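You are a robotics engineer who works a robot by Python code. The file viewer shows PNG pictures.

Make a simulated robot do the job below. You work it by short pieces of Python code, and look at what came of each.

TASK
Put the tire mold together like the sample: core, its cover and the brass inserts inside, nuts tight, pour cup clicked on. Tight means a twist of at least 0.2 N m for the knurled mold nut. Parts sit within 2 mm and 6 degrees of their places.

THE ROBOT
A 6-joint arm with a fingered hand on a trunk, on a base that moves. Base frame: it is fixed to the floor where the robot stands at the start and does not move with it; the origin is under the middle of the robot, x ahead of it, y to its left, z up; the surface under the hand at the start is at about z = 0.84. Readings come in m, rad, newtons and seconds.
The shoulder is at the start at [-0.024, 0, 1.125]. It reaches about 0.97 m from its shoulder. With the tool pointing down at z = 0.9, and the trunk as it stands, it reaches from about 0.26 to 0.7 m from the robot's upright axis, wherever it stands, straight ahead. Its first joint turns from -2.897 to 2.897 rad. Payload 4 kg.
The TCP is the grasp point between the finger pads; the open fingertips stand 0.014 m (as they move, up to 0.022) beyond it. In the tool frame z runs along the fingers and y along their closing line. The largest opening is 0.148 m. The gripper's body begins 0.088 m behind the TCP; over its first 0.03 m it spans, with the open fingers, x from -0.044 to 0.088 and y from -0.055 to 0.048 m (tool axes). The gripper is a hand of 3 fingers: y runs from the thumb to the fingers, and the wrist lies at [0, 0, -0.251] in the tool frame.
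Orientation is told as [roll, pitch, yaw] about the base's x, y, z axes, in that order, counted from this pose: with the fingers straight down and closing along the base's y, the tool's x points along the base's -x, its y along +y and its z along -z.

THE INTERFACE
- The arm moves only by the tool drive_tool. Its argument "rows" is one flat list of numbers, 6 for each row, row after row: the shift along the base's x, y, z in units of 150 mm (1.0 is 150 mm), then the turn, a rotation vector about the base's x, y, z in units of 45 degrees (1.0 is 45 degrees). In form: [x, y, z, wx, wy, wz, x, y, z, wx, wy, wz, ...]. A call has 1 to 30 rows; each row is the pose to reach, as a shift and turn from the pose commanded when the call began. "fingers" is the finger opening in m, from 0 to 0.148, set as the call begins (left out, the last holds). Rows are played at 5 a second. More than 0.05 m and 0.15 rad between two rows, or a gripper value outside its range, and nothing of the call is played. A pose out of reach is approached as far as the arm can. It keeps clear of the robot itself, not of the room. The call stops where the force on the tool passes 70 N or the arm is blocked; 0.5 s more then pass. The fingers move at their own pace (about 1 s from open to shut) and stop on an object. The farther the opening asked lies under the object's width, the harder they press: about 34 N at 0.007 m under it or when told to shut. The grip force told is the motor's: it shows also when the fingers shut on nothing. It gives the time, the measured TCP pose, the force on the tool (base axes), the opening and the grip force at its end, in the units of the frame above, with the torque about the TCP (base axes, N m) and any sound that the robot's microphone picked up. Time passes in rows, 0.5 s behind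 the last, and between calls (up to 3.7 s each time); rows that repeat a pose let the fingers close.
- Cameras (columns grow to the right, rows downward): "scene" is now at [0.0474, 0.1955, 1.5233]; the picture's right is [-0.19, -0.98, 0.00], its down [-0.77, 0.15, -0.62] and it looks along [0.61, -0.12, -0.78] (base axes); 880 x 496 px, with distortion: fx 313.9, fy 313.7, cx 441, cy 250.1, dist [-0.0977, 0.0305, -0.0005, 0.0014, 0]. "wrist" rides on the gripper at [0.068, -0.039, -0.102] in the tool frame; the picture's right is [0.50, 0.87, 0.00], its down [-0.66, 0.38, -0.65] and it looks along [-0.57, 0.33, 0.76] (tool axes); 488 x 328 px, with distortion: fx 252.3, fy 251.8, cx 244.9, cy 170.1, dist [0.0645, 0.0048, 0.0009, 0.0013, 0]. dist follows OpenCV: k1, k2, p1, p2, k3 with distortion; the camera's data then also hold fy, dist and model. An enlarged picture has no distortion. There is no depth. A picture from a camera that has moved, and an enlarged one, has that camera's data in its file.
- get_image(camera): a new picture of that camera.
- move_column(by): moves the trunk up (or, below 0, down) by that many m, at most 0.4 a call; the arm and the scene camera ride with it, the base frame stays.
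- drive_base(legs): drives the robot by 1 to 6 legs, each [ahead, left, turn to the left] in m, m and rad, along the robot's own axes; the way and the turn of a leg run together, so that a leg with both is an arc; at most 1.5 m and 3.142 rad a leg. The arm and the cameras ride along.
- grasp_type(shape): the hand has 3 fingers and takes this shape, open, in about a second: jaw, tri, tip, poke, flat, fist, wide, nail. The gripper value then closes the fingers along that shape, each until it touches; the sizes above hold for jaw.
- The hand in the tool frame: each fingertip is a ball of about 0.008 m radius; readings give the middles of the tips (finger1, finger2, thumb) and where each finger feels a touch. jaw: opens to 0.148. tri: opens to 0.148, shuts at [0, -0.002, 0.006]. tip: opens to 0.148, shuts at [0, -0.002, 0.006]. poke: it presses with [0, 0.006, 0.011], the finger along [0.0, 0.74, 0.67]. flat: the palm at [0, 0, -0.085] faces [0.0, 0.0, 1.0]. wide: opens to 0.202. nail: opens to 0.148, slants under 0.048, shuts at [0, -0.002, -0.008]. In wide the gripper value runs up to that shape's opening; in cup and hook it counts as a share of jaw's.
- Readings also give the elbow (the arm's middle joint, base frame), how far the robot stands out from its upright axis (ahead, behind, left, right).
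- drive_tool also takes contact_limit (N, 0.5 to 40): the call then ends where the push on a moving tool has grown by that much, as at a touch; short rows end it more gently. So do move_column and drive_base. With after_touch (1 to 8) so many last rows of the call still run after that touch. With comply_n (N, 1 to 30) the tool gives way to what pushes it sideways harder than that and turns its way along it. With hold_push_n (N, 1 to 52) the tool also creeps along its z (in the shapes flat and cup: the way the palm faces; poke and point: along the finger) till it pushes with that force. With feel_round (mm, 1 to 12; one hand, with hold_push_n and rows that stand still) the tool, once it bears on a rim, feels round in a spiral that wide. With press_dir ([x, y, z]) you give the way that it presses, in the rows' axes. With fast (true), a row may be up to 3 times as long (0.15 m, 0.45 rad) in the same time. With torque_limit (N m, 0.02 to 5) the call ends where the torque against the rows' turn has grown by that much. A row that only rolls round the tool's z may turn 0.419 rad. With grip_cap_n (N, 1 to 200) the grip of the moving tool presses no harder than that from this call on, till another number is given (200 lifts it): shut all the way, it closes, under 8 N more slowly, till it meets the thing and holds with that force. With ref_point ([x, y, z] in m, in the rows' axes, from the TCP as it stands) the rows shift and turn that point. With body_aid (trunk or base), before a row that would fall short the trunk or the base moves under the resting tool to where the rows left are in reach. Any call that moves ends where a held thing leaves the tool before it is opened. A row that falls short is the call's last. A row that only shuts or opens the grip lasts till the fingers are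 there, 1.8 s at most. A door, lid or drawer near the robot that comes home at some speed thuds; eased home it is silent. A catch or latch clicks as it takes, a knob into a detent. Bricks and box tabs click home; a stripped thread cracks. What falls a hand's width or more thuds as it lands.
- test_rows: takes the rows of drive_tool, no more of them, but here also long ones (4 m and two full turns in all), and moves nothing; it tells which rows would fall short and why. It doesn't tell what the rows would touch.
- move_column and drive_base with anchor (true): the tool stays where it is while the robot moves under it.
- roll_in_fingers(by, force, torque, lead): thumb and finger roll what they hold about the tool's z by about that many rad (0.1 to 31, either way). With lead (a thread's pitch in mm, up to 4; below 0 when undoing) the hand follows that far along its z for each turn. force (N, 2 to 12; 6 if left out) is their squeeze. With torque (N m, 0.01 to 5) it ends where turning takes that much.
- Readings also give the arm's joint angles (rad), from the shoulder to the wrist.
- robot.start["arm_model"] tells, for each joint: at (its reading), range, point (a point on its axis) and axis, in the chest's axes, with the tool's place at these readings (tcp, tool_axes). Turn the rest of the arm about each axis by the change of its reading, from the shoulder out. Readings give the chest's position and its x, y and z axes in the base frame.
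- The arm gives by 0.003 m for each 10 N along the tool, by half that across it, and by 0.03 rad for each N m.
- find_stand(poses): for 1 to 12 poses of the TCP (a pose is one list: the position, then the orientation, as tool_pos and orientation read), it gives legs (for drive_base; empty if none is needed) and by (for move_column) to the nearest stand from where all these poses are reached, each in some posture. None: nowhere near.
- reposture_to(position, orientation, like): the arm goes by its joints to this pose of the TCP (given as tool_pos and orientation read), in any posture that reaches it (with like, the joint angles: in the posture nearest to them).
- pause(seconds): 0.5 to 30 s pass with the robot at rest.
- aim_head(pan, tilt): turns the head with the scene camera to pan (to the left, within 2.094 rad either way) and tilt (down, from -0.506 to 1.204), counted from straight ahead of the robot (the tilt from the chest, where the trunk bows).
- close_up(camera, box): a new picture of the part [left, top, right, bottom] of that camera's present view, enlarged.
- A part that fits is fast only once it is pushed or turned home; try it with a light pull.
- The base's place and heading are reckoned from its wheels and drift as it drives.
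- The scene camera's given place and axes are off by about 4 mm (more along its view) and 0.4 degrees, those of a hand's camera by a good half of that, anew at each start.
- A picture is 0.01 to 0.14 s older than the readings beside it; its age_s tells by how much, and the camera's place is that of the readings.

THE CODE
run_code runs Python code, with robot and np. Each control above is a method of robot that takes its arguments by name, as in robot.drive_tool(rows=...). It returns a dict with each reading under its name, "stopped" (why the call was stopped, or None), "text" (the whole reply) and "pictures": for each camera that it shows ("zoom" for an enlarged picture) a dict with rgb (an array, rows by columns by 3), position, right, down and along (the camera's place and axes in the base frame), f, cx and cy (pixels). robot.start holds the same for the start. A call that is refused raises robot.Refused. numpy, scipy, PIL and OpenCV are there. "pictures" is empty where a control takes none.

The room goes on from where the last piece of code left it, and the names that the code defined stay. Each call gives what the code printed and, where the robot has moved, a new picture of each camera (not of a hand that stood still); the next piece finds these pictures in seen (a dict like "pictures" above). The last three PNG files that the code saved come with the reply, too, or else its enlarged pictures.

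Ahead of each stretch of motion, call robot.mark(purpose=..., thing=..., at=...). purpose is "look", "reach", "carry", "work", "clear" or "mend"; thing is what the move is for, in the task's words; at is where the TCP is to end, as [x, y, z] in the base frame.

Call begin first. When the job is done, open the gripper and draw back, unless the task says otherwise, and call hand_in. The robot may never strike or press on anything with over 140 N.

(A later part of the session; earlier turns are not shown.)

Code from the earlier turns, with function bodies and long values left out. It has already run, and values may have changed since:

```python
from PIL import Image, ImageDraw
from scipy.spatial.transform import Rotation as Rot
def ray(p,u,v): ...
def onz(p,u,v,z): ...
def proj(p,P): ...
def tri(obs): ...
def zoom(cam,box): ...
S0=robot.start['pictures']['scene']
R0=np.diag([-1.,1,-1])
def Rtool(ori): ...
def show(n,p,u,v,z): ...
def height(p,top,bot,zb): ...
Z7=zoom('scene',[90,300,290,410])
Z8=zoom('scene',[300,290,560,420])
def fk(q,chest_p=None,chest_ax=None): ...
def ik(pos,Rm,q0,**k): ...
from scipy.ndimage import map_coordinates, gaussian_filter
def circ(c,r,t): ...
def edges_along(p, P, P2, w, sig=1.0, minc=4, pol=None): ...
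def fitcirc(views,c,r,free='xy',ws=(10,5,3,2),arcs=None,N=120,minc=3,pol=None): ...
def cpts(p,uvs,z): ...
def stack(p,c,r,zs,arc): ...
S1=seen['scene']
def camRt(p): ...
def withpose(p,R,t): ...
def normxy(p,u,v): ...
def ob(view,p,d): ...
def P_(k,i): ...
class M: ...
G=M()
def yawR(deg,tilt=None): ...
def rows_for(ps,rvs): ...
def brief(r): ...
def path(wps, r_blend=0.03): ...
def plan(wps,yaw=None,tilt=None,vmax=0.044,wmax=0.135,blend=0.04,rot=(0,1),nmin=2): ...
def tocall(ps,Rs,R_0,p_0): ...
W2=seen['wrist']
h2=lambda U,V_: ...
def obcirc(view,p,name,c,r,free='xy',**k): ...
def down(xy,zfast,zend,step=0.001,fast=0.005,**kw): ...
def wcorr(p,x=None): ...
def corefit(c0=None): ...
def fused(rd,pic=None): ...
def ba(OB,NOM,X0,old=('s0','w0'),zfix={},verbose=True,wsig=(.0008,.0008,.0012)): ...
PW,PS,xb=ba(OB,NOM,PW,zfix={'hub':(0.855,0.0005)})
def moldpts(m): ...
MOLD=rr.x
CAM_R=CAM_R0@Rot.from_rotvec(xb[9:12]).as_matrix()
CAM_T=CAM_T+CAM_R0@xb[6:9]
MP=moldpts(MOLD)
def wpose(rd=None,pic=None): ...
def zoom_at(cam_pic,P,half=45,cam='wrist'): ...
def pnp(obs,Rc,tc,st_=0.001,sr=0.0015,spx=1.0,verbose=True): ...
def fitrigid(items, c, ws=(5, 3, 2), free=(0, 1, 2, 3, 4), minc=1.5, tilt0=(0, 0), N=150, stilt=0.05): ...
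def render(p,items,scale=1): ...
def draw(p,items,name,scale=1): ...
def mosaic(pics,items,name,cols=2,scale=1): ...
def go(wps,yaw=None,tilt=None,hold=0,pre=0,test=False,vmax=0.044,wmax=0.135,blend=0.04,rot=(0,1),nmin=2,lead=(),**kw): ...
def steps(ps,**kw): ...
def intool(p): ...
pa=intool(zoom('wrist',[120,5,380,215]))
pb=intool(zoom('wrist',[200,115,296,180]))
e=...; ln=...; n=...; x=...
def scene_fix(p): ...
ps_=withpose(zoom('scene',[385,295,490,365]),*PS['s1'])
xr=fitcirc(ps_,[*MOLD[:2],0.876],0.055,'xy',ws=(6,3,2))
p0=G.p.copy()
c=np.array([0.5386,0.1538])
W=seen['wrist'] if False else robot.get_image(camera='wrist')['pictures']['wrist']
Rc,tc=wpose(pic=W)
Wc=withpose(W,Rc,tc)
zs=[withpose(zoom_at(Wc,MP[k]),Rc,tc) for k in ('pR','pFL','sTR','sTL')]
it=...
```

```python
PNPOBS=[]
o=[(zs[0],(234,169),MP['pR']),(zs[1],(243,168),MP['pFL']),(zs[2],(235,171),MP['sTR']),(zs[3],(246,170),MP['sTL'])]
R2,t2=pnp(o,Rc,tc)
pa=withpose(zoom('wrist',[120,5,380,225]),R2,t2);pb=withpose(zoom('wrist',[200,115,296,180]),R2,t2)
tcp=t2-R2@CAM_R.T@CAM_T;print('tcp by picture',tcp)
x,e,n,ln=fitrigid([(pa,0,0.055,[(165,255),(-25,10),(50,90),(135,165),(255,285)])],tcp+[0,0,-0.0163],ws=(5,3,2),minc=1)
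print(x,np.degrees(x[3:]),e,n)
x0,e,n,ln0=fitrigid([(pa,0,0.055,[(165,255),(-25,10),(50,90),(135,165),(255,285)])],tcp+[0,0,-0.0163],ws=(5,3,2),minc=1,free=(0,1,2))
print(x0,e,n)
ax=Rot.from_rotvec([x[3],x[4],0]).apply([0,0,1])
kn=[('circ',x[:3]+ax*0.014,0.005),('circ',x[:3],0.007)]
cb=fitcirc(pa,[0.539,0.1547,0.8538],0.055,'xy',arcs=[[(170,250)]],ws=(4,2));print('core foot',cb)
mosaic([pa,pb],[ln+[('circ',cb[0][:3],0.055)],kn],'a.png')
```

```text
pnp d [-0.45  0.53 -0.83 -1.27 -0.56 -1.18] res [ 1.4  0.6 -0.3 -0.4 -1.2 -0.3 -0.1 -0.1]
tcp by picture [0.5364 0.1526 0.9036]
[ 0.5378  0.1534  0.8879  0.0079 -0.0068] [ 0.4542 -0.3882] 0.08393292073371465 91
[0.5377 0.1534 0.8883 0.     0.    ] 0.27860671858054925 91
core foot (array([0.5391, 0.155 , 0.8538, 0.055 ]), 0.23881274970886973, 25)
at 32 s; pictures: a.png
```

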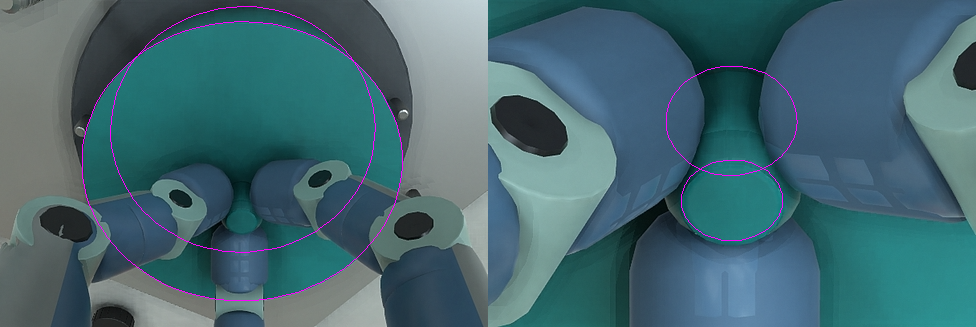

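```python
p0=G.p.copy();d=np.array([0.0012,0.0014,0])
ps=[p0+d*0.7+[0,0,-0.0005],p0+d+[0,0,-0.001]]+[p0+d+[0,0,-z] for z in (0.002,0.0032,0.0044,0.0056,0.0068,0.008,0.0088,0.0096,0.0104,0.0112,0.012,0.0128)]
r=steps(ps,contact_limit=3.0)
W=robot.get_image(camera='wrist')['pictures']['wrist']
Rc,tc=wpose(pic=W);Wc=withpose(W,Rc,tc)
zs=[withpose(zoom_at(Wc,MP[k]),Rc,tc) for k in ('pR','pFL','sTR','sTL')]
it=[('circ',v,{'p':0.0017,'s':0.0045,'c':.0043}[k[0]] if k[:2]!='st' else 0.002) for k,v in MP.items()]+[('circ',[0.539,0.1547,0.879],0.055)]
mosaic(zs,[it]*4,'a.png')
```

```text
resync z
t 34.7 pos [0.5386, 0.1546, 0.8968] ori [0.0, 0.001, -0.002] F [0.5, 0.4, -0.4] T [-0.02, 0.01, 0.02] gap 0.0095 grip 9.8 stop stopped in row 10: the force on the tool changed by as much as was asked; the commanded pose now lies on the row's line, as far along as the tool got
    fingertips: [[0.0113, 0.0069, 0.0061], [-0.0117, 0.0062, 0.0052], [-0.0001, -0.011, 0.0057]] | touch: [[0.0066, 0.0038, 0.0063], [-0.0061, 0.0039, 0.0054], [0.0004, -0.0064, 0.0066]] | joint angles: [-0.405, 0.363, 0.0, 2.185, -0.115, 0.473, -1.066] | joints allow a turn about the tool's z of: [4.014, -1.92] | stopped in row 10: the force on the tool changed by as much as was asked; the commanded pose now lies on the row's line, as far along as the tool got
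    cmd [0.5398 0.1552 0.8971] 0 fused-cmd mm [-0.8 -0.6  0. ]
at 35 s; pictures: scene, wrist, a.png
```

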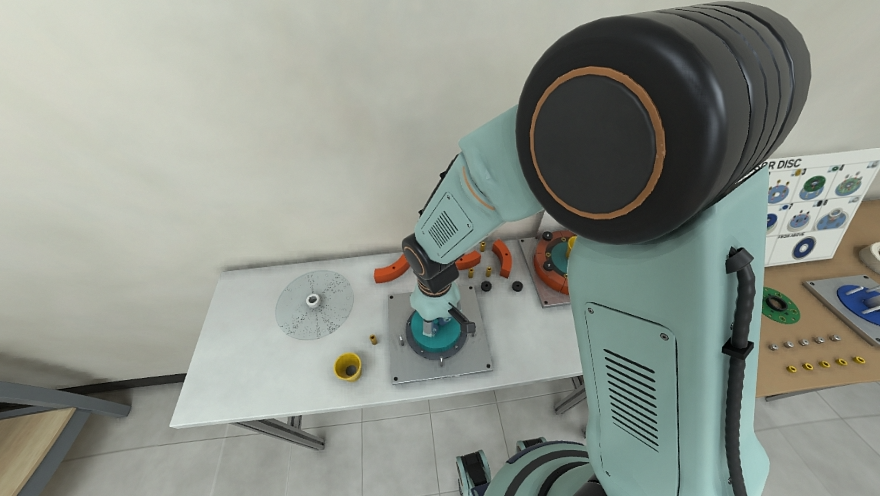

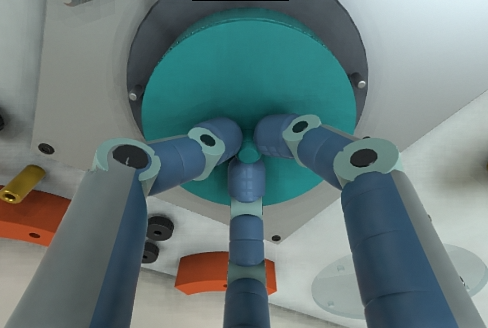

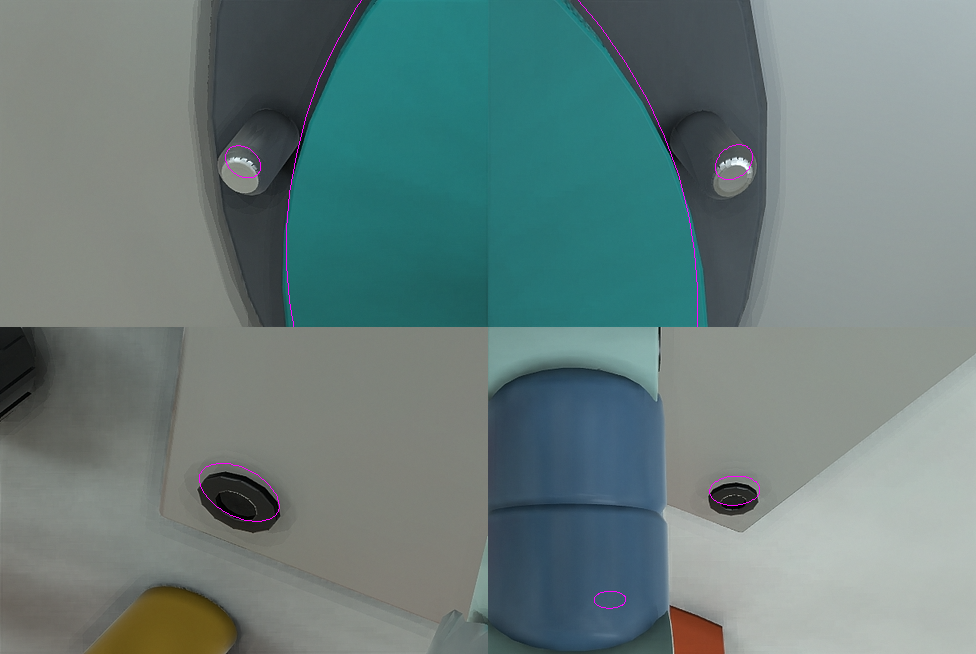

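```python
o=[(zs[0],(239,177),MP['pR']),(zs[1],(248,176),MP['pFL']),(zs[2],(236,177),MP['sTR']),(zs[3],(246,174),MP['sTL'])]
R2,t2=pnp(o,Rc,tc,st_=0.002)
pa=withpose(zoom('wrist',[120,5,380,225]),R2,t2)
tcp=t2-R2@CAM_R.T@CAM_T;print('tcp by picture',tcp)
x,e,n,ln=fitrigid([(pa,0,0.055,[(165,255),(-25,10),(50,90),(135,165),(255,285)])],tcp+[0,0,-0.0158],ws=(4,3,2),minc=1)
print(x,np.degrees(x[3:]),e,n)
pb=withpose(zoom('wrist',[180,0,320,70]),R2,t2)
mosaic([pa,pb],[ln,[]],'a.png')
```

```text
pnp d [-0.79 -0.18 -1.5  -0.62 -0.35 -0.28] res [ 0.3 -1.1 -0.4  0.7 -0.5  0.7  0.8 -0.4]
tcp by picture [0.5379 0.1543 0.8959]
[ 0.5387  0.1547  0.8792  0.02   -0.0262] [ 1.1455 -1.4993] 0.2991251407417859 83
at 35 s; pictures: a.png
```

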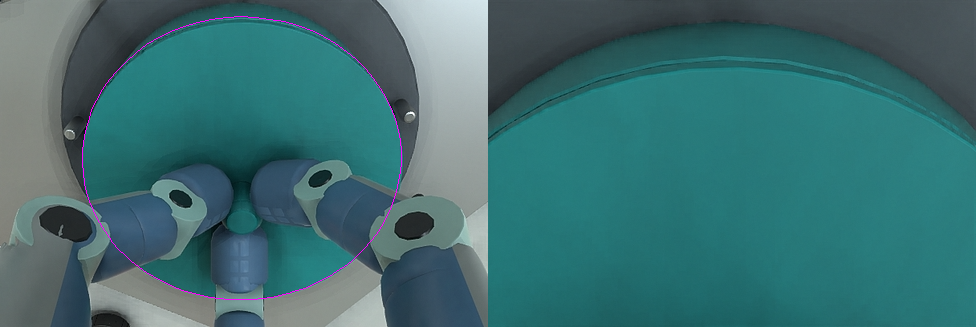

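```python
Z9=zoom('scene',[40,350,200,440])
def darkband(p,us):
    g=gaussian_filter(np.array(p['rgb'],float).mean(2),1);out=[]
    for u in us:
        col=g[:,u-2:u+3].mean(1);d=np.diff(col);a=np.argmin(d);b=a+np.argmax(d[a:a+70]);out.append((u,a+.5,b+.5))
    return out
b0=darkband(Z7,range(280,460,30));b1=darkband(Z9,range(480,760,40));print(b0,b1)
A_=withpose(Z7,*PS['s0']);B_=withpose(Z9,*PS['s1'])
def plane(p,uvs):
    D=np.array([ray(p,u,v)[1] for u,v in uvs]);n=np.linalg.svd(D)[2][-1];return n,n@p['position']
for j in (1,2):
    n0,d0=plane(A_,[(b[0],b[j]) for b in b0]);n1,d1=plane(B_,[(b[0],b[j]) for b in b1])
    y=1.5;s=np.linalg.solve([[n0[0],n0[2]],[n1[0],n1[2]]],[d0-n0[1]*y,d1-n1[1]*y]);print('edge',j,s)
for u,v in[(215,145),(590,98),(745,79)]: print(onz(withpose(Z8,*PS['s0']),u,v,0))
print([onz(A_,b[0],b[2],0) for b in b0[::3]])
print('table edge',onz(P_('s0',1),0,216,.84),onz(P_('s0',1),830,140,.84),onz(P_('s0',3),380,57,.84))
def segpts(c,th,ri=0.0707,ro=0.0947,rh=0.0827,half=35.5):
    # c hole centre, th outward direction (deg): returns corners iL,oL,oR,iR
    C=np.array(c[:2])-rh*np.array([np.cos(np.radians(th)),np.sin(np.radians(th))])
    f=lambda r,a:np.r_[C+r*np.array([np.cos(np.radians(th+a)),np.sin(np.radians(th+a))]),c[2]]
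    return [f(ri,a) for a in np.linspace(-half,half,15)]+[f(ro,a) for a in np.linspace(half,-half,15)]+[f(ri,-half)]
cor={'seg1':(P_('s0',1),[(96,275),(88,320),(347,199),(291,186)]),'seg2':(P_('s0',1),[(575,184),(547,222),(832,194),(790,163)]),
 'seg3':(P_('s0',2),[(447,272),(506,293),(439,96),(398,122)]),'seg4':(P_('s1',8),[(465,282),(522,298),(395,108),(368,140)]),'seg5':(P_('s1',4),[(633,285),(700,333),(639,54),(592,75)])}
SEG={}
for k,(p,uv) in cor.items():
    X=np.array([onz(p,u,v,0.872) for u,v in uv]);ch=(X[2]+X[3])/2-(X[0]+X[1])/2;n=np.array([ch[1],-ch[0]]);n/=np.linalg.norm(n)
    if n@(PW[k][:2]-X[:,:2].mean(0))<0:n=-n
    SEG[k]=(PW[k].copy(),np.degrees(np.arctan2(n[1],n[0])))
    print(k,SEG[k],'w',np.linalg.norm(X[0]-X[1]),np.linalg.norm(X[2]-X[3]),'chords',np.linalg.norm(X[0]-X[3]),np.linalg.norm(X[1]-X[2]))
it=[('line',segpts(*v)) for v in SEG.values()]
mosaic([P_('s0',1),P_('s0',2),P_('s1',8),P_('s1',4)],[it]*4,'a.png',scale=0.75)
```

```text
[(280, np.float64(178.5), np.float64(220.5)), (310, np.float64(175.5), np.float64(216.5)), (340, np.float64(171.5), np.float64(212.5)), (370, np.float64(167.5), np.float64(208.5)), (400, np.float64(164.5), np.float64(205.5)), (430, np.float64(160.5), np.float64(201.5))] [(480, np.float64(168.5), np.float64(215.5)), (520, np.float64(162.5), np.float64(210.5)), (560, np.float64(157.5), np.float64(204.5)), (600, np.float64(152.5), np.float64(199.5)), (640, np.float64(146.5), np.float64(193.5)), (680, np.float64(141.5), np.float64(188.5)), (720, np.float64(135.5), np.float64(182.5))]
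edge 1 [0.8643 0.104 ]
edge 2 [0.8603 0.0027]
[0.8086 0.4872 0.    ]
[ 0.7779 -0.1215  0.    ]
[ 0.7638 -0.3841  0.    ]
[array([0.8658, 1.5887, 0.    ]), array([ 0.8614,  1.4825, -0.    ])]
table edge [0.7922 0.3186 0.84  ] [ 0.7745 -0.0113  0.84  ] [ 0.7559 -0.421   0.84  ]
seg1 (array([0.7139, 0.2315, 0.872 ]), np.float64(-155.39619905915845)) w 0.022790548916442215 0.02282827206117518 chords 0.08205509007125016 0.1085896325293605
seg2 (array([0.7077, 0.0591, 0.872 ]), np.float64(177.34687901307092)) w 0.02289135063279171 0.022883206593633593 chords 0.08246168928838567 0.1079614404455196
seg3 (array([ 0.7016, -0.0611,  0.872 ]), np.float64(-92.1270406409182)) w 0.023220493080574656 0.022729123021510603 chords 0.08255763582493433 0.10862214468831265
seg4 (array([ 0.6538, -0.387 ,  0.872 ]), np.float64(-91.52625511166401)) w 0.022646404852656864 0.027073018689456788 chords 0.08069321922606358 0.10830330355667214
seg5 (array([ 0.4694, -0.3591,  0.872 ]), np.float64(-114.37401852007167)) w 0.022407250354981218 0.022266019271501895 chords 0.0823501463647985 0.108407630818876
at 35 s; pictures: a.png
```

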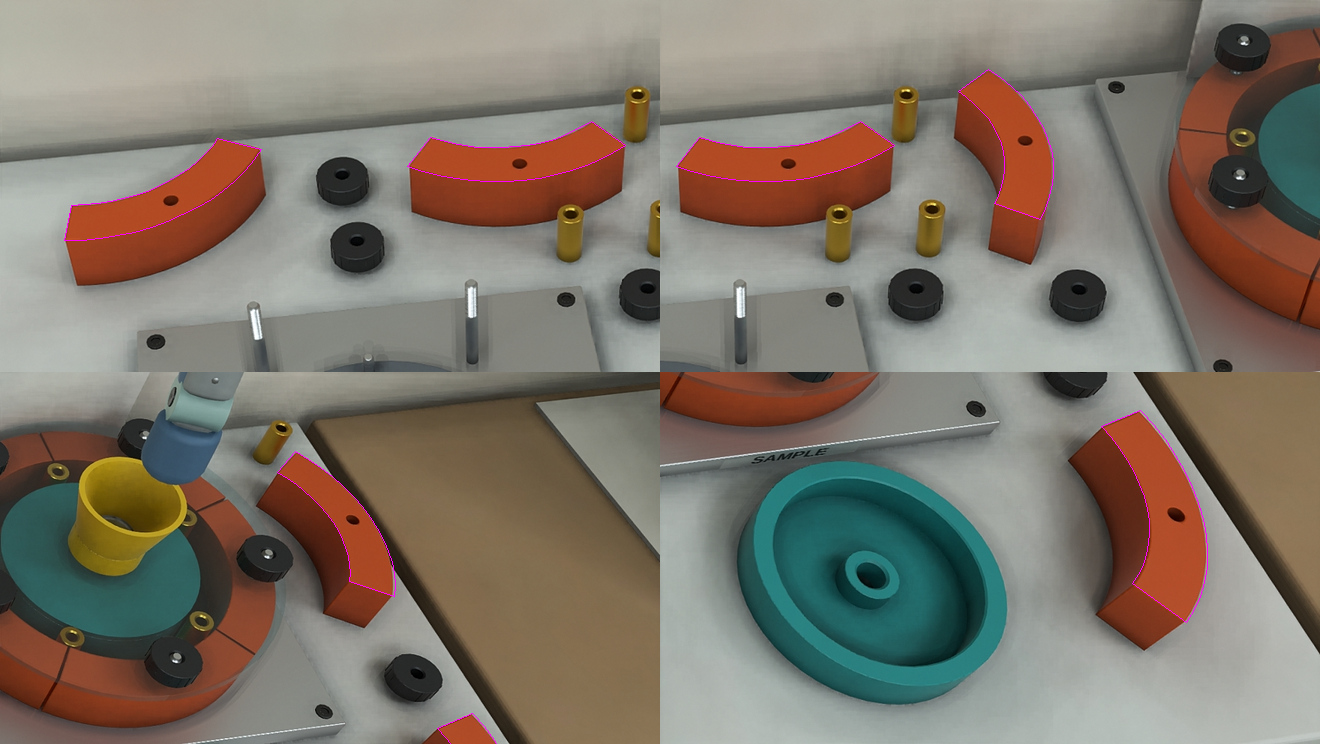

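```python
A_=withpose(S0,*PS['s0']);B_=withpose(S1,*PS['s1'])
def hp(p):
    g=np.log(np.array(p['rgb'],float).mean(2)+1);return g
ga,gb=hp(A_),hp(B_)
sl=np.tan(0.0515)
def sweep(x0,yr,zr):
    Y,Z=np.meshgrid(np.arange(*yr,0.003),np.arange(*zr,0.003));P=np.c_[(x0+sl*Y).ravel(),Y.ravel(),Z.ravel()]
    o=[]
    for p,g in((A_,ga),(B_,gb)):
        uv=proj(p,P);I=map_coordinates(g,[uv[:,1],uv[:,0]],order=1,mode='nearest').reshape(Y.shape)
        o.append((gaussian_filter(I,2)-gaussian_filter(I,10))[15:-15,15:-15])
    return np.corrcoef(o[0].ravel(),o[1].ravel())[0,1]
xs=np.arange(0.77,0.83,0.004)
for yr,zr in [((0.0,0.6),(0.92,1.4)),((0.6,1.2),(0.9,1.4)),((0.85,1.4),(0.3,0.9))]:
    c=np.array([sweep(x,yr,zr) for x in xs]);k=np.argmax(c);print(yr,xs[k],np.round(c,3))
```

```text
(0.0, 0.6) 0.77 [0.528 0.527 0.524 0.521 0.517 0.51  0.509 0.5   0.495 0.49  0.482 0.476 0.47  0.465 0.458]
(0.6, 1.2) 0.79 [0.494 0.505 0.513 0.52  0.524 0.524 0.523 0.516 0.515 0.503 0.491 0.479 0.463 0.443 0.422]
(0.85, 1.4) 0.782 [0.891 0.895 0.897 0.899 0.898 0.897 0.897 0.896 0.895 0.892 0.89  0.888 0.885 0.883 0.88 ]
at 35 s; pictures: none, as the robot has not moved
```

```python
def toolcam(p): return withpose(p,CAM_R,CAM_T)
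def cap(p,uv,az,off):
    e=np.array([np.cos(np.radians(az)),np.sin(np.radians(az)),0]);n=np.array([-e[1],e[0],0])
    o,d=ray(toolcam(p),*uv);X=o+d*(off-o@n)/(d@n);return np.round(np.array([X@e,X[2]])*1e3,1)
for nm,p,c in [('g36',W2,[(326,114),(397,150),(174,127),(80,146)]),('g9',W,[(302,126),(365,158),(206,140),(128,157)])]:
    for off in (0.009,0.0105):
        print(nm,off,'f1 DIP',cap(p,c[0],30,-off),'PIP',cap(p,c[1],30,-off-.001),'th DIP',cap(p,c[2],-90,off),'PIP',cap(p,c[3],-90,off+.001))
```

```text
g36 0.009 f1 DIP [ 39.3 -10.1] PIP [ 50.8 -42.3] th DIP [ 36.9 -17.6] PIP [ 55.9 -44.3]
g36 0.0105 f1 DIP [ 39.2 -12.4] PIP [ 50.4 -43.8] th DIP [ 36.9 -19.8] PIP [ 55.4 -45.7]
g9 0.009 f1 DIP [ 29.5 -10.7] PIP [ 43.2 -40.9] th DIP [ 24.3 -16.7] PIP [ 45.1 -41.8]
g9 0.0105 f1 DIP [ 29.7 -13. ] PIP [ 43.  -42.5] th DIP [ 24.7 -18.9] PIP [ 44.9 -43.4]
at 35 s; pictures: none, as the robot has not moved
```

```python
from scipy.spatial import cKDTree
ZT=0.8402
def cylcloud(c,r,z0,z1,h=0.002):
    P=[]
    t=np.linspace(0,2*np.pi,max(8,int(2*np.pi*r/h)),endpoint=False)
    for z in np.arange(z1,z0-1e-6,-h*1.5): P.append(circ([c[0],c[1],z],r,t))
    for q in np.arange(r-h,0,-h*1.5): P.append(circ([c[0],c[1],z1],q,np.linspace(0,2*np.pi,max(6,int(2*np.pi*q/h)),endpoint=False)))
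    return np.vstack(P)
def segcloud(c,th):
    C=np.array(c[:2])-0.0827*np.array([np.cos(np.radians(th)),np.sin(np.radians(th))]);P=[]
    for r in np.linspace(0.0708,0.0938,10):
        for a in np.linspace(-35.5,35.5,50):
            q=C+r*np.array([np.cos(np.radians(th+a)),np.sin(np.radians(th+a))])
            side=r<0.071 or r>0.0937 or abs(a)>35.4
            for z in (np.arange(0,0.03,0.003) if side else [0]): P.append([*q,c[2]-z])
    return np.array(P)
def platecloud(c,yaw,a=0.1063):
    u=np.arange(-a,a+1e-6,0.003);X,Y=np.meshgrid(u,u);Rz=Rot.from_rotvec([0,0,yaw]).as_matrix()
    return np.c_[X.ravel(),Y.ravel(),0*X.ravel()]@Rz.T+[c[0],c[1],0.851]
OBS={}
for k,v in SEG.items(): OBS[k]=segcloud(*v)
for k in 'ABCDE': OBS['ins'+k]=cylcloud(PW['ins'+k],0.006,ZT,0.868)
for k in '12345': OBS['nut'+k]=cylcloud(PW['nut'+k],0.0135,ZT,0.853)
OBS['studs']=np.vstack([cylcloud(v,0.003,0.851,0.904) for k,v in MP.items() if k[:2]=='st'])
OBS['plate']=platecloud(MOLD[:2],MOLD[2])
SC=(PW['qTL'][:2]+PW['qBR'][:2])/2
OBS['splate']=platecloud(SC,MOLD[2]);OBS['sample']=np.vstack([cylcloud(SC,0.097,0.851,0.902,0.004),cylcloud(SC,0.028,0.9,0.94,0.004)])
OBS['cover']=cylcloud(MOLD[:2],0.055,0.854,0.879,0.0025)
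cupT=fitcirc([P_('s0',5),P_('s1',3)],[0.479,0.347,0.885],0.025,'xyzr',ws=(20,12,6,3,2));print('cup',cupT)
OBS['cup']=cylcloud(cupT[0],0.027,ZT,cupT[0][2])
# sample sign
sg=[tri([(P_('s0',3),*a),(P_('s1',6),*b)]) for a,b in [((66,84),(185,118))]];print('sign',sg)
def hand_spheres(p,R,gap):
    r=gap/2+0.008;S=[]
    for az in (30,150,-90):
        e=np.array([np.cos(np.radians(az)),np.sin(np.radians(az)),0])
        pip=min(r+0.031,0.045+0.35*r+0.0);ch=[(r+0.0025,0.0058,0.0097),(r+0.008,-0.003,0.0115),(r+0.014,-0.014,0.012),(max(pip,r*0.85),-0.043,0.012),(0.035,-0.085,0.013)]
        for (a,b) in zip(ch[:-1],ch[1:]):
            for t in np.linspace(0,1,6):
                q=np.array(a)*(1-t)+np.array(b)*t;S.append([*(e*q[0]+[0,0,q[1]]),q[2]])
    S+=[[0,0,z,0.048] for z in (-0.11,-0.13)]+[[0,0,z,0.052] for z in (-0.2,-0.25)]+[[0.072,-0.042,-0.108,0.02]]
    S=np.array(S);return S[:,:3]@R.T+p,S[:,3]
def clearance(p,R,gap,skip=(),wall=0.784):
    C,r=hand_spheres(p,R,gap);best=[]
    for k,P in OBS.items():
        if k in skip: continue
        if k not in TREES or TREES[k][0] is not P: TREES[k]=(P,cKDTree(P))
        best.append((float((TREES[k][1].query(C)[0]-r).min()),k))
    best.append((float((wall+0.0515*C[:,1]-C[:,0]-r).min()),'wall'))
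    return sorted(best)[:2]
TREES={}
for k in 'ABCDE':
    c=PW['ins'+k];print(k)
    for tl in ((0,) if k in 'ABC' else (10,14)):
        tv=np.radians(tl)*np.array([-0.05,-1,0]);out=[]
        for y in range(-60,60,10):
            R=yawR(y,tv);p=np.array([c[0],c[1],0.868-0.002-0.0058*np.sin(np.radians(tl))])-R@[0,0,0.006]
            b=clearance(p,R,0.014,skip=('ins'+k,));out.append(f"{y}:{b[0][0]*1e3:.0f}{b[0][1]}")
        print(' tilt',tl,out)
```

```text
cup (array([0.4806, 0.3491, 0.8833, 0.0264]), 0.39947435473930093, 141)
sign [(array([ 0.7431, -0.1613,  0.8659]), [0.00031873972286583843, 0.0003187397228658856])]
A
 tilt 0 ['-60:23plate', '-50:19cup', '-40:15cup', '-30:11studs', '-20:9studs', '-10:9cup', '0:10cup', '10:12cup', '20:16cup', '30:19plate', '40:20plate', '50:22plate']
B
 tilt 0 ['-60:-4seg2', '-50:-6seg2', '-40:-8seg2', '-30:-8seg2', '-20:-8seg2', '-10:-8seg2', '0:-7seg2', '10:-5seg2', '20:-2seg2', '30:1seg2', '40:3seg2', '50:-1seg2']
C
 tilt 0 ['-60:7insB', '-50:7seg3', '-40:3seg3', '-30:-0seg3', '-20:-3seg3', '-10:-3seg3', '0:-2seg3', '10:1seg3', '20:4seg3', '30:7seg3', '40:8insB', '50:6insB']
D
 tilt 10 ['-60:-12wall', '-50:-15wall', '-40:-16wall', '-30:-16wall', '-20:-15wall', '-10:-13wall', '0:-9wall', '10:-4wall', '20:2wall', '30:4wall', '40:-2wall', '50:-7wall']
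 tilt 14 ['-60:-8wall', '-50:-11wall', '-40:-12wall', '-30:-12wall', '-20:-11wall', '-10:-9wall', '0:-5seg3', '10:-2seg3', '20:2seg3', '30:6seg3', '40:2wall', '50:-3wall']
E
 tilt 10 ['-60:-12wall', '-50:-15wall', '-40:-16wall', '-30:-17wall', '-20:-15wall', '-10:-13wall', '0:-9wall', '10:-11seg4', '20:-11seg4', '30:-8seg4', '40:-4seg4', '50:-7wall']
 tilt 14 ['-60:-8wall', '-50:-11wall', '-40:-12wall', '-30:-13wall', '-20:-11wall', '-10:-9wall', '0:-9seg4', '10:-11seg4', '20:-11seg4', '30:-9seg4', '40:-6seg4', '50:-4wall']
at 35 s; pictures: none, as the robot has not moved
```

```python
G.p=fused(G.last,W)[0];print(G.p)
c=PW['insA'][:2]
robot.mark(purpose='reach',thing='brass insert 1',at=[c[0],c[1],0.8713])
r=go([[*G.p[:2],0.938],[*c,0.938],[*c,0.877]],yaw=-65,pre=2,fingers=0.016,blend=0.025,hold=1,rot=(0.1,0.85))
```

```text
[0.5387 0.1546 0.8974]
t 38.9 pos [0.5392, 0.2963, 0.8785] ori [-0.002, -0.002, -1.136] F [0.0, -0.5, 0.1] T [0.01, -0.01, 0.02] gap 0.0159 grip 0.1 stop None
    fingertips: [[0.0137, 0.0079, 0.0055], [-0.0137, 0.0081, 0.0057], [0.0, -0.0158, 0.0068]] | joint angles: [-0.684, 0.548, 0.0, 1.927, -0.157, 0.572, 0.377] | joints allow a turn about the tool's z of: [2.618, -3.316]
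    cmd [0.5393 0.2971 0.877 ] -65 n 18 fused-cmd mm [ 0.3 -0.6  1. ]
at 39 s; pictures: scene, wrist
```

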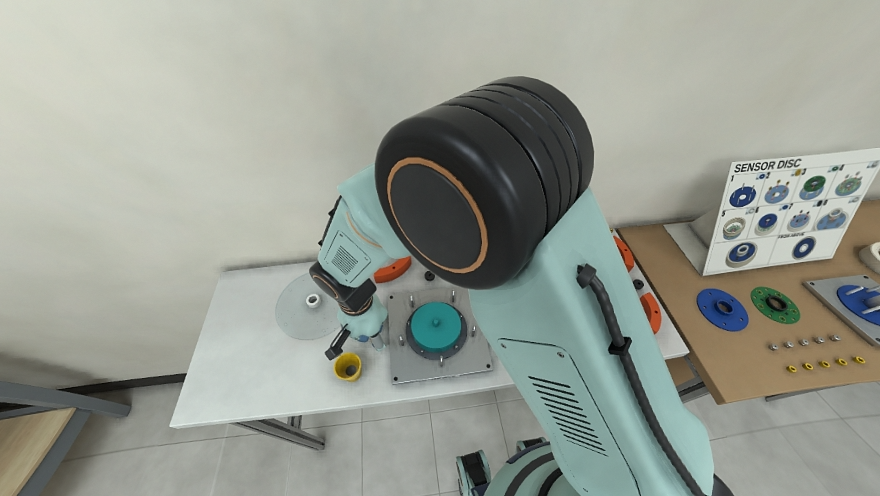

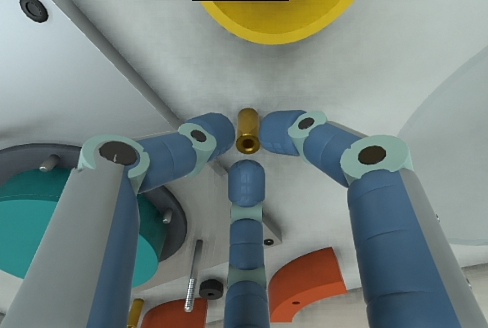

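```python
W=seen['wrist'];Rc,tc=wpose(pic=W);tcp=fused(G.last,W)[0];print(tcp)
pb=withpose(zoom('wrist',[205,100,291,158]),Rc,tc)
pc=withpose(zoom('wrist',[0,130,200,264]),Rc,tc)
ps_=withpose(zoom('scene',[385,295,490,365]),*PS['s1'])
print('cover',fitrigid([(ps_,0,0.055,[(-100,100)]),(ps_,0.014,0.005,None)],[0.539,0.1547,0.879],free=(0,1,2),minc=1)[:3])
draw(ps_,[('circ',[0.539,0.1547,0.879],0.055),('circ',[0.539,0.1547,0.893],0.005)],'b.png')
c=PW['insA']
draw(pb,[('circ',c,0.006),('circ',c,0.003),('circ',[*c[:2],ZT],0.006)],'a.png',2)
draw(pc,[('circ',[0.539,0.1547,0.879],0.055)]+[('circ',v,0.0017) for v in MP.values()],'c.png',2)
```

```text
[0.5393 0.296  0.8777]
cover (array([0.5394, 0.1551, 0.8792, 0.    , 0.    ]), 0.26256626400370553, 229)
at 39 s; pictures: b.png, a.png, c.png
```

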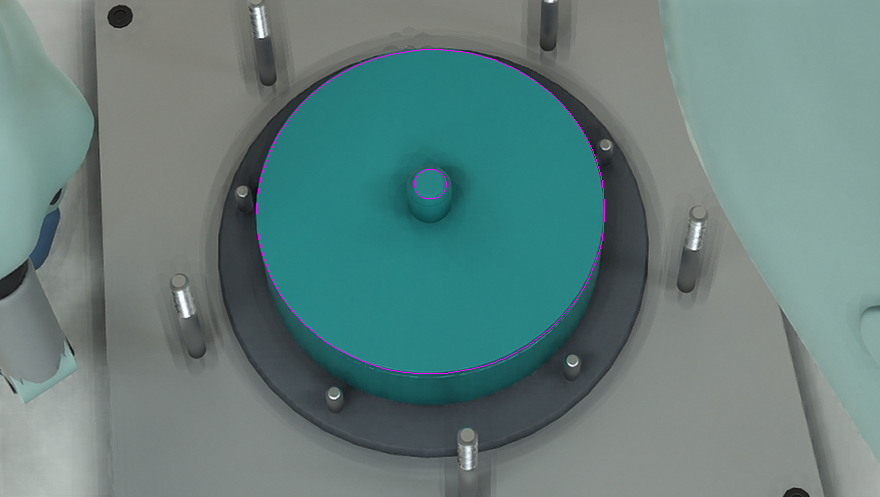

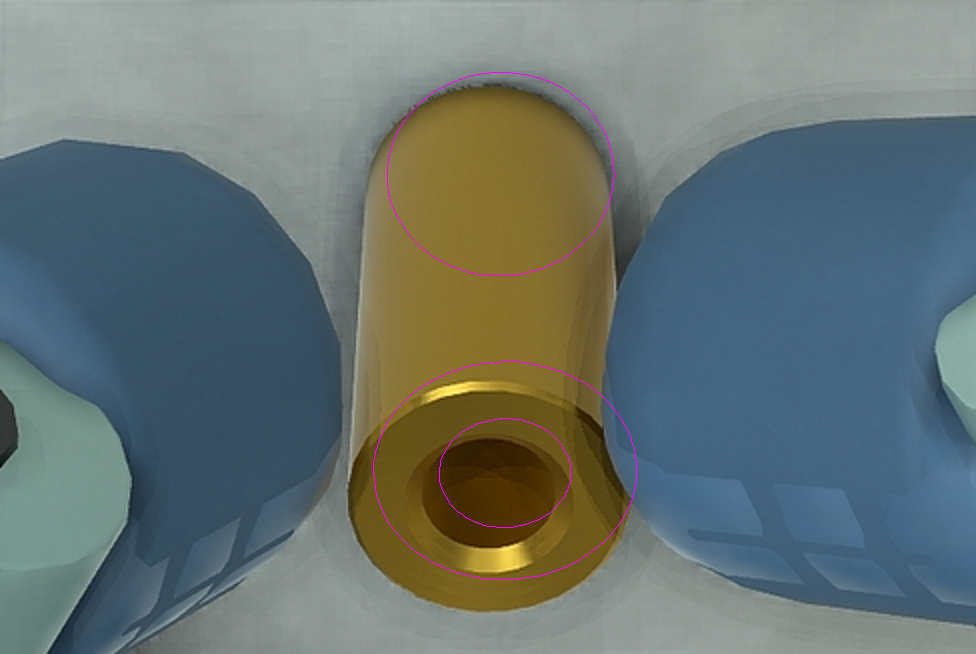

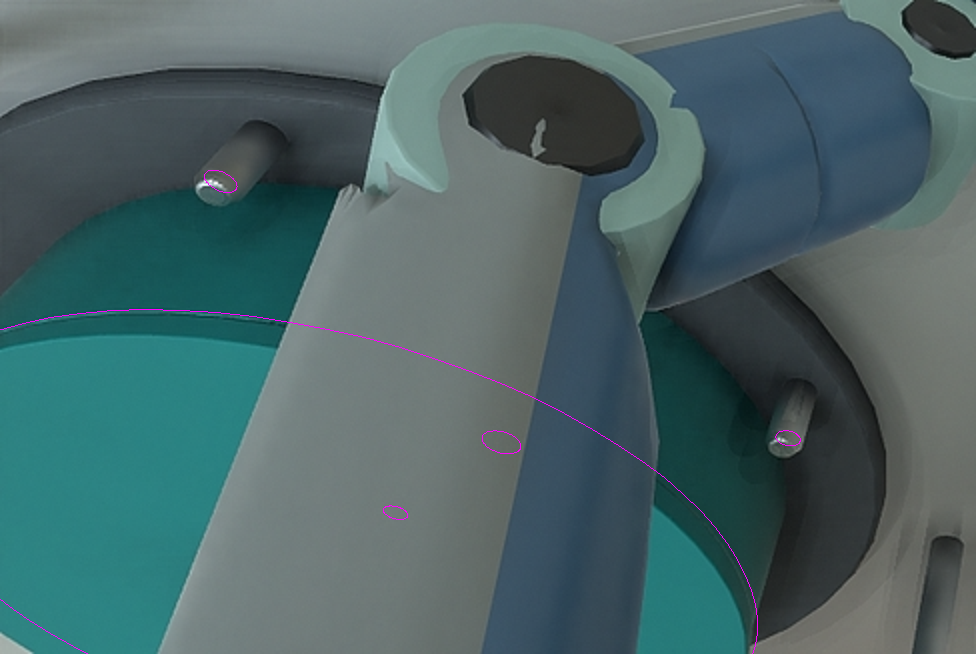

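```python
def tiles(Wc,names,name='a.png',half=41,pts=None,crop=150):
    pts=pts or MP;zs={};ims=[]
    for k in names:
        z=withpose(zoom_at(Wc,pts[k],half),*camRt(Wc));u,v=proj(z,pts[k])[0];u0,v0=int(round(u))-crop//2,int(round(v))-crop//2
        rr={'p':0.0017,'s':0.0045,'c':.005,'i':0.003,'n':0.003,'q':0.0045}[k[0]] if k[:2] not in('st','se') else (0.002 if k[:2]=='st' else 0.003)
        im=render(z,[('circ',pts[k],rr)],2).crop((2*u0,2*v0,2*(u0+crop),2*(v0+crop)));ImageDraw.Draw(im).text((3,3),k,fill=(255,0,0));ims.append(im);zs[k]=(z,u0,v0,len(ims)-1,pts[k])
    out=Image.new('RGB',(2*crop*len(ims),2*crop))
    for j,im in enumerate(ims): out.paste(im,(2*crop*j,0))
    out.save(name);G.tiles=zs;G.crop=crop
def tobs(d):
    o=[]
    for k,(U,V_) in d.items():
        z,u0,v0,j,X=G.tiles[k];o.append((z,(u0+(U-2*G.crop*j+.5)/2-.5,v0+(V_+.5)/2-.5),X))
    return o
Wc=withpose(W,Rc,tc)
tiles(Wc,['sBL','pFL','pL','stTL','sTL'],crop=120)
```

```text
at 39 s; pictures: a.png
```

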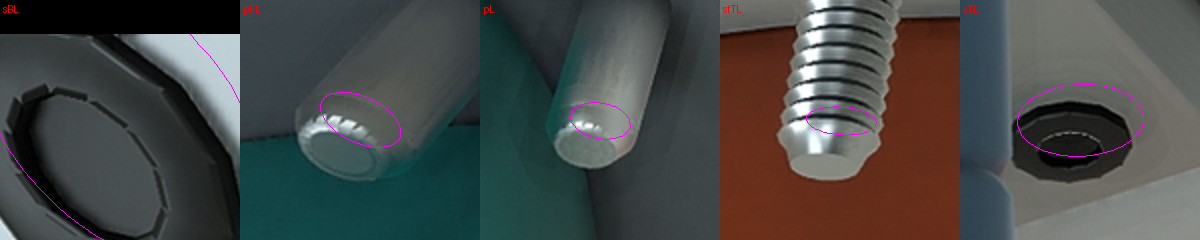

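```python
o=tobs(dict(sBL=(88,168),pFL=(338,155),pL=(587,151),stTL=(825,167),sTL=(1070,148)))
R2,t2=pnp(o,Rc,tc,st_=0.003,spx=1.5)
def addview(key,pic,obs,rd=None):
    tp,Rt=fused(rd or G.last,pic);TV[key]=(tp,Rt,obs)
TV={}
addview('insA',W,[(normxy(p,*uv),k,p['f']) for (p,uv,X),k in zip(o,['sBL','pFL','pL','stTL','sTL'])])
pc2=withpose(pc,R2,t2);pb2=withpose(pb,R2,t2)
for nm,uv in dict(covtop=h2(160,335),gap=h2(160,312),foot=h2(260,183),disctop=h2(200,88),discbot=h2(200,69)).items():
    o_,d_=ray(pc2,*uv);rad=0.0698 if 'disc' in nm else 0.055;cc=np.array([0.5388,0.1543]) if 'disc' in nm else np.array([0.539,0.1547])
    a=d_[:2]@d_[:2];b=2*d_[:2]@(o_[:2]-cc);c_=(o_[:2]-cc)@(o_[:2]-cc)-rad**2;s=(-b-np.sqrt(b*b-4*a*c_))/(2*a);print(nm,o_+s*d_)
def azarc(a0,a1): return [(G.yaw+210+a0,G.yaw+210+a1)]
for z in (0.8677,0.8687):
    c,r_=cpts(pb2,[h2(350,495),h2(490,610),h2(400,578),h2(600,565)],z);t=fitcirc(pb2,c,r_,'xyr',arcs=[azarc(100,250)],ws=(3,2))
    bore=fitcirc(pb2,t[0][:3]-[0,0,.0009],0.0031,'xyr',ws=(4,2));bt=fitcirc(pb2,[*t[0][:2],ZT],t[0][3],'z',arcs=[azarc(-70,70)],ws=(8,4,2))
    print(t,bore,bt)
print('tcp by picture',t2-R2@CAM_R.T@CAM_T)
```

```text
pnp d [-0.3   1.27 -1.56 -0.06  1.09 -0.28] res [ 0.6 -1.3 -0.5  2.2 -1.1  2.2  0.4 -3.8  0.5  1.2]
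covtop [0.4957 0.1886 0.8802]
gap [0.4944 0.1869 0.8768]
foot [0.4937 0.1858 0.8542]
disctop [0.4815 0.1941 0.854 ]
discbot [0.4801 0.1921 0.85  ]
(array([0.5386, 0.2975, 0.8677, 0.0063]), 0.09762665804251353, 50) (array([0.5389, 0.2973, 0.8668, 0.003 ]), 0.08365982240900008, 120) (array([0.5386, 0.2975, 0.8399, 0.0063]), 0.7525404635603794, 45)
(array([0.538 , 0.2979, 0.8687, 0.0063]), 0.0976266584074563, 50) (array([0.5383, 0.2977, 0.8678, 0.003 ]), 0.08136759540729241, 120) (array([0.538 , 0.2979, 0.8412, 0.0063]), 0.7554083698297559, 45)
tcp by picture [0.5389 0.2973 0.876 ]
at 39 s; pictures: none, as the robot has not moved
```

```python
p0=G.p.copy();d=np.array([-0.0008,0.0005,-0.004])
r=steps([p0+d*0.5,p0+d])
r=steps([G.p]*3,fingers=0.0,grip_cap_n=6)
W=robot.get_image(camera='wrist')['pictures']['wrist']
pb=intool(zoom('wrist',[205,100,291,170]))
draw(pb,[('circ',[0.0008,0.00045,-0.0041],0.0063),('circ',[0.0008,0.00045,-0.005],0.003),('circ',[0.0008,0.00045,-0.032],0.0063)],'a.png',2)
```

```text
t 39.6 pos [0.537, 0.2987, 0.8718] ori [-0.002, -0.002, -1.136] F [0.5, 0.2, -0.2] T [0.01, 0.04, 0.0] gap 0.0159 grip 0.0 stop None
    fingertips: [[0.0137, 0.0079, 0.0055], [-0.0137, 0.0081, 0.0057], [0.0, -0.0158, 0.0068]] | joint angles: [-0.688, 0.56, 0.0, 1.927, -0.161, 0.562, 0.382] | joints allow a turn about the tool's z of: [2.618, -3.316]
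    cmd [0.5385 0.2976 0.873 ] -65 fused-cmd mm [-0.8  0.9 -1.2]
t 40.8 pos [0.537, 0.2986, 0.872] ori [-0.002, -0.002, -1.136] F [-0.2, 0.6, 0.6] T [0.01, 0.01, -0.02] gap 0.0093 grip 6.3 stop None
    mean force: [-0.24, 0.23, 0.24] | fingertips: [[0.0095, 0.0061, 0.0048], [-0.0113, 0.0075, 0.0062], [-0.0005, -0.0104, 0.0059]] | touch: [[0.0048, 0.0049, 0.0053], [-0.0063, 0.0034, 0.005], [-0.0008, -0.0048, 0.0046]] | joint angles: [-0.686, 0.559, 0.0, 1.927, -0.161, 0.562, 0.382] | joints allow a turn about the tool's z of: [2.618, -3.316]
    cmd [0.5385 0.2976 0.873 ] -65 fused-cmd mm [-0.4  0.5 -0.8]
at 41 s; pictures: scene, wrist, a.png
```

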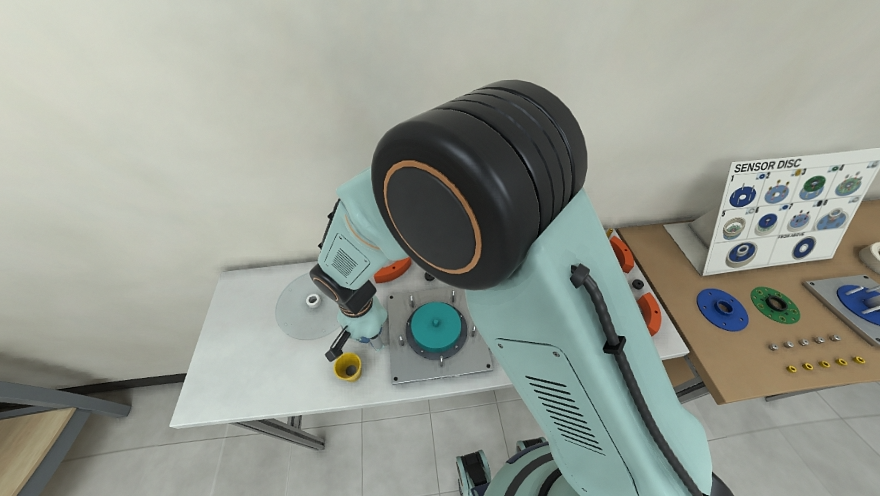

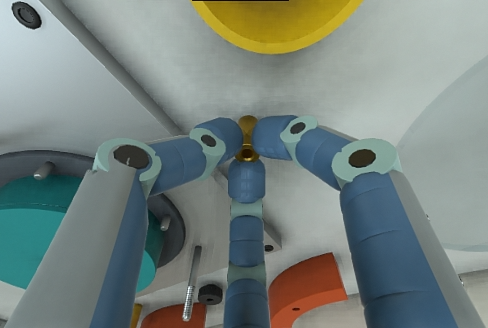

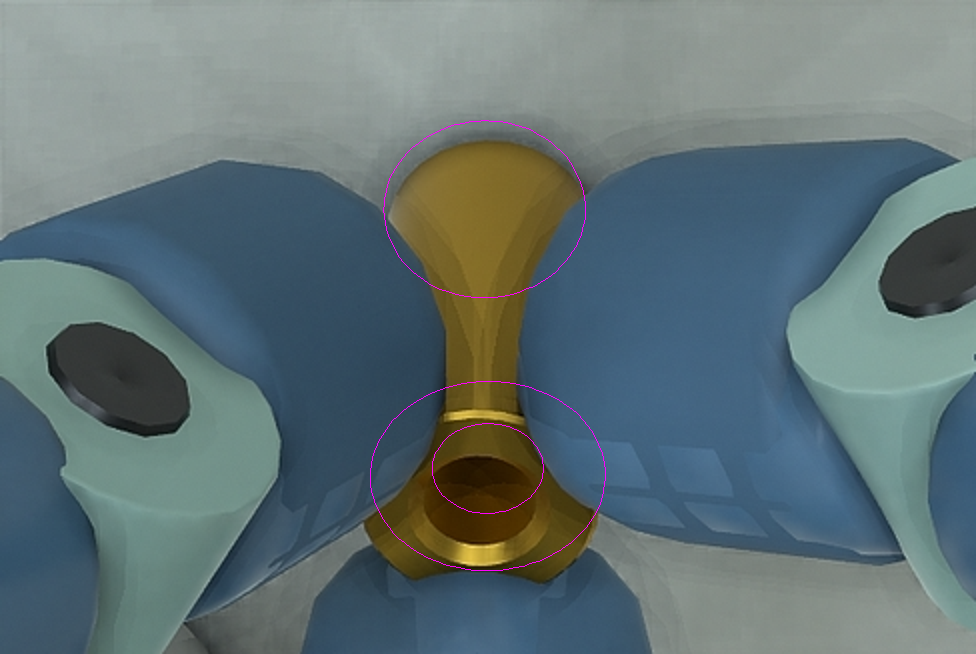

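```python
Rc,tc=wpose(pic=W);Wc=withpose(W,Rc,tc)
tiles(Wc,['pFL','pL','stTL','sTL'],crop=120)
def insfit(pb,c0,tilt0=(0,0),az=30,free=(0,1,2,3,4),ws=(5,3,2)):
    A=lambda a0,a1:[(az+180+a0,az+180+a1)]
    return fitrigid([(pb,-0.0009,0.003,A(60,300)),(pb,0,0.0040,A(-50,50)),(pb,-0.0278,0.0062,A(-55,55)),(pb,-0.0004,0.0063,A(100,130)+A(230,260))],c0,ws=ws,tilt0=tilt0,free=free,N=200,stilt=0.2)
for z in (-0.002,-0.003,-0.004):
    c=onz(pb,*h2(479,504),z-0.0009);bo=fitcirc(pb,c,0.003,'xyr',ws=(3,2),arcs=[[(-90,150)]]);bt=fitcirc(pb,[0.0012,0.0006,z-0.0278],0.0062,'xy',arcs=[[(155,265)]],ws=(12,6,3,2));print(z,bo,bt)
```

```text
-0.002 (array([ 0.0015,  0.0003, -0.0029,  0.003 ]), 0.22171948714682282, 76) (array([ 0.0006,  0.0007, -0.0298,  0.0062]), 0.22644944042821036, 36)
-0.003 (array([ 0.0022,  0.0007, -0.0039,  0.003 ]), 0.2170377121310993, 76) (array([ 0.0011,  0.0009, -0.0308,  0.0062]), 0.25140670215159056, 36)
-0.004 (array([ 0.0028,  0.0011, -0.0049,  0.003 ]), 0.2224378865901408, 76) (array([ 0.0015,  0.0012, -0.0318,  0.0062]), 0.2909515547709638, 36)
at 41 s; pictures: a.png
```

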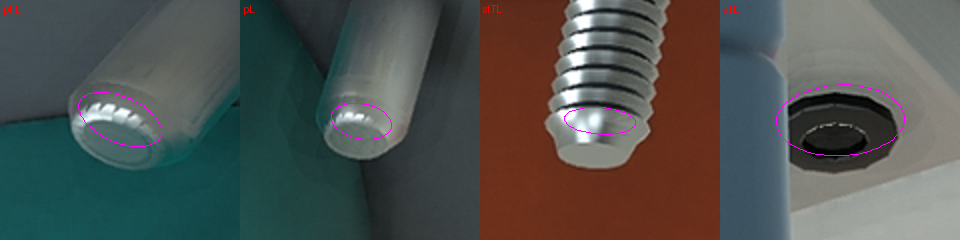

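```python
def solve(d,key=None,**k):
    o=tobs(d);R2,t2=pnp(o,Rc,tc,**{**dict(st_=0.002,spx=1.5),**k})
    if key: addview(key,W,[(normxy(p,*uv),n,p['f']) for (p,uv,X),n in zip(o,d)])
    tcp=t2-R2@CAM_R.T@CAM_T;print('tcp by picture',tcp,'fused',fused(G.last,W)[0]);return R2,t2,tcp
R2,t2,tcp=solve(dict(pFL=(114,143),pL=(357,143),stTL=(596,155),sTL=(833,139)),'insA2')
pb2=withpose(pb,R2,t2)
c=onz(pb2,*h2(479,504),0.867);print(fitcirc(pb2,c,0.003,'xy',ws=(3,2),arcs=[[(-90+G.yaw,150+G.yaw)]]),fitcirc(pb2,[*c[:2],ZT],0.0062,'xy',arcs=[azarc(-55,55)],ws=(12,6,3,2)))
```

```text
pnp d [-0.52  0.36 -0.92  0.69  1.13  1.11] res [-1.1  1.1 -0.1  1.  -0.6 -3.6  2.6  1.5]
tcp by picture [0.5381 0.2983 0.8711] fused [0.5387 0.2978 0.8721]
(array([0.5398, 0.2965, 0.867 , 0.003 ]), 0.24293183954825803, 77) (array([0.5394, 0.2976, 0.8402, 0.0062]), 0.25268495710427863, 36)
at 41 s; pictures: none, as the robot has not moved
```

```python
c=MP['pL'][:2];p0=G.p.copy()
robot.mark(purpose='carry',thing='brass insert 1',at=[c[0],c[1],0.896])
r=go([[*G.p[:2],0.935],[*c,0.935],[*c,0.910]],yaw=-81,lead=[p0+[0,0,0.003]],vmax=0.03,blend=0.025,hold=1)
def look():
    global W,Rc,tc,Wc
    W=robot.get_image(camera='wrist')['pictures']['wrist'];Rc,tc=wpose(pic=W);Wc=withpose(W,Rc,tc)
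look()
pb=withpose(zoom('wrist',[195,85,301,170]),Rc,tc)
draw(pb,[('circ',MP['pL'],0.0017)],'b.png',2)
```

```text
t 43.0 pos [0.5621, 0.2137, 0.9104] ori [-0.002, 0.004, -1.412] F [-0.4, -0.1, 0.5] T [0.02, 0.01, 0.0] gap 0.0093 grip 6.4 stop None
    fingertips: [[0.0095, 0.0061, 0.0048], [-0.0113, 0.0075, 0.0062], [-0.0008, -0.0114, 0.0057]] | touch: [[0.0046, 0.0035, 0.006], [-0.0071, 0.0027, 0.0054], [-0.0009, -0.0058, 0.0051]] | joint angles: [-0.508, 0.417, 0.0, 2.025, -0.112, 0.588, 0.436] | joints allow a turn about the tool's z of: [2.443, -3.491]
    cmd [0.5613 0.213  0.91  ] -81 n 10 fused-cmd mm [0.6 0.4 0.2]
at 43 s; pictures: scene, wrist, b.png
```

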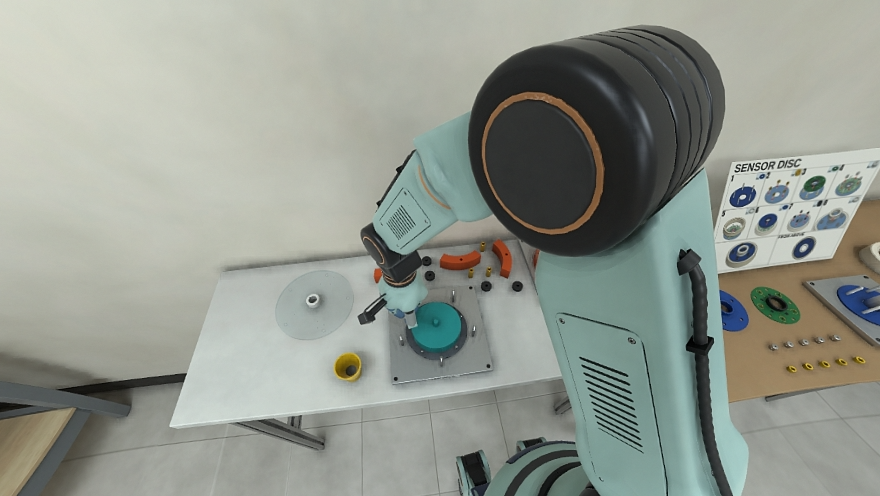

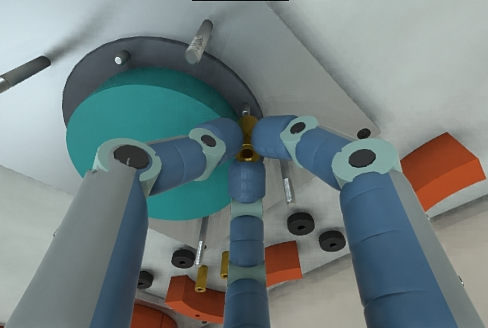

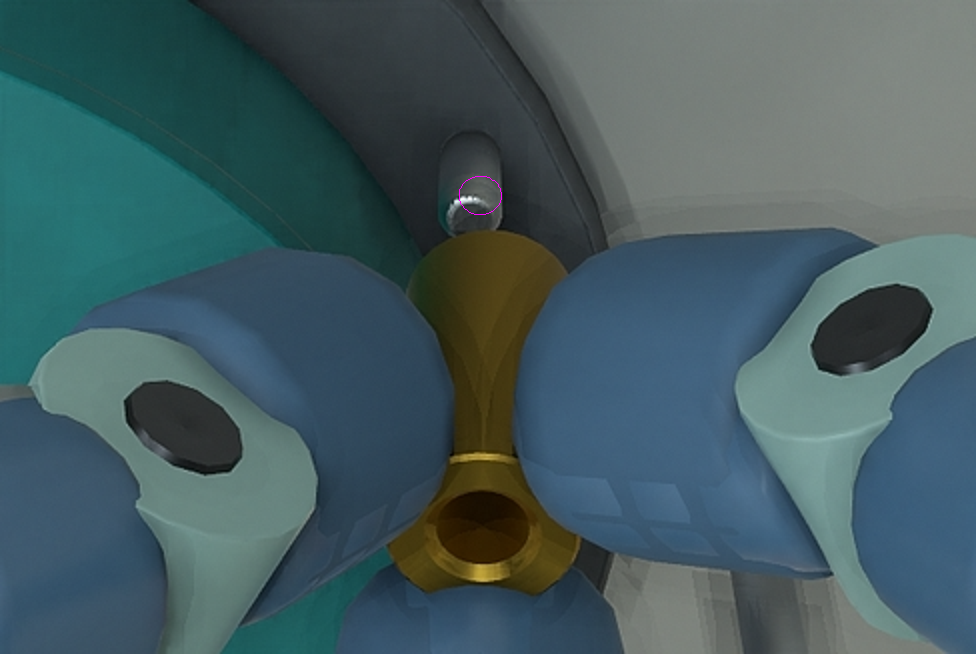

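```python
MP['knob']=np.array([0.5390,0.1549,0.8942])
tiles(Wc,['pFL','pL','stL','stTR','sTL'],crop=120)
```

```text
at 43 s; pictures: a.png
```

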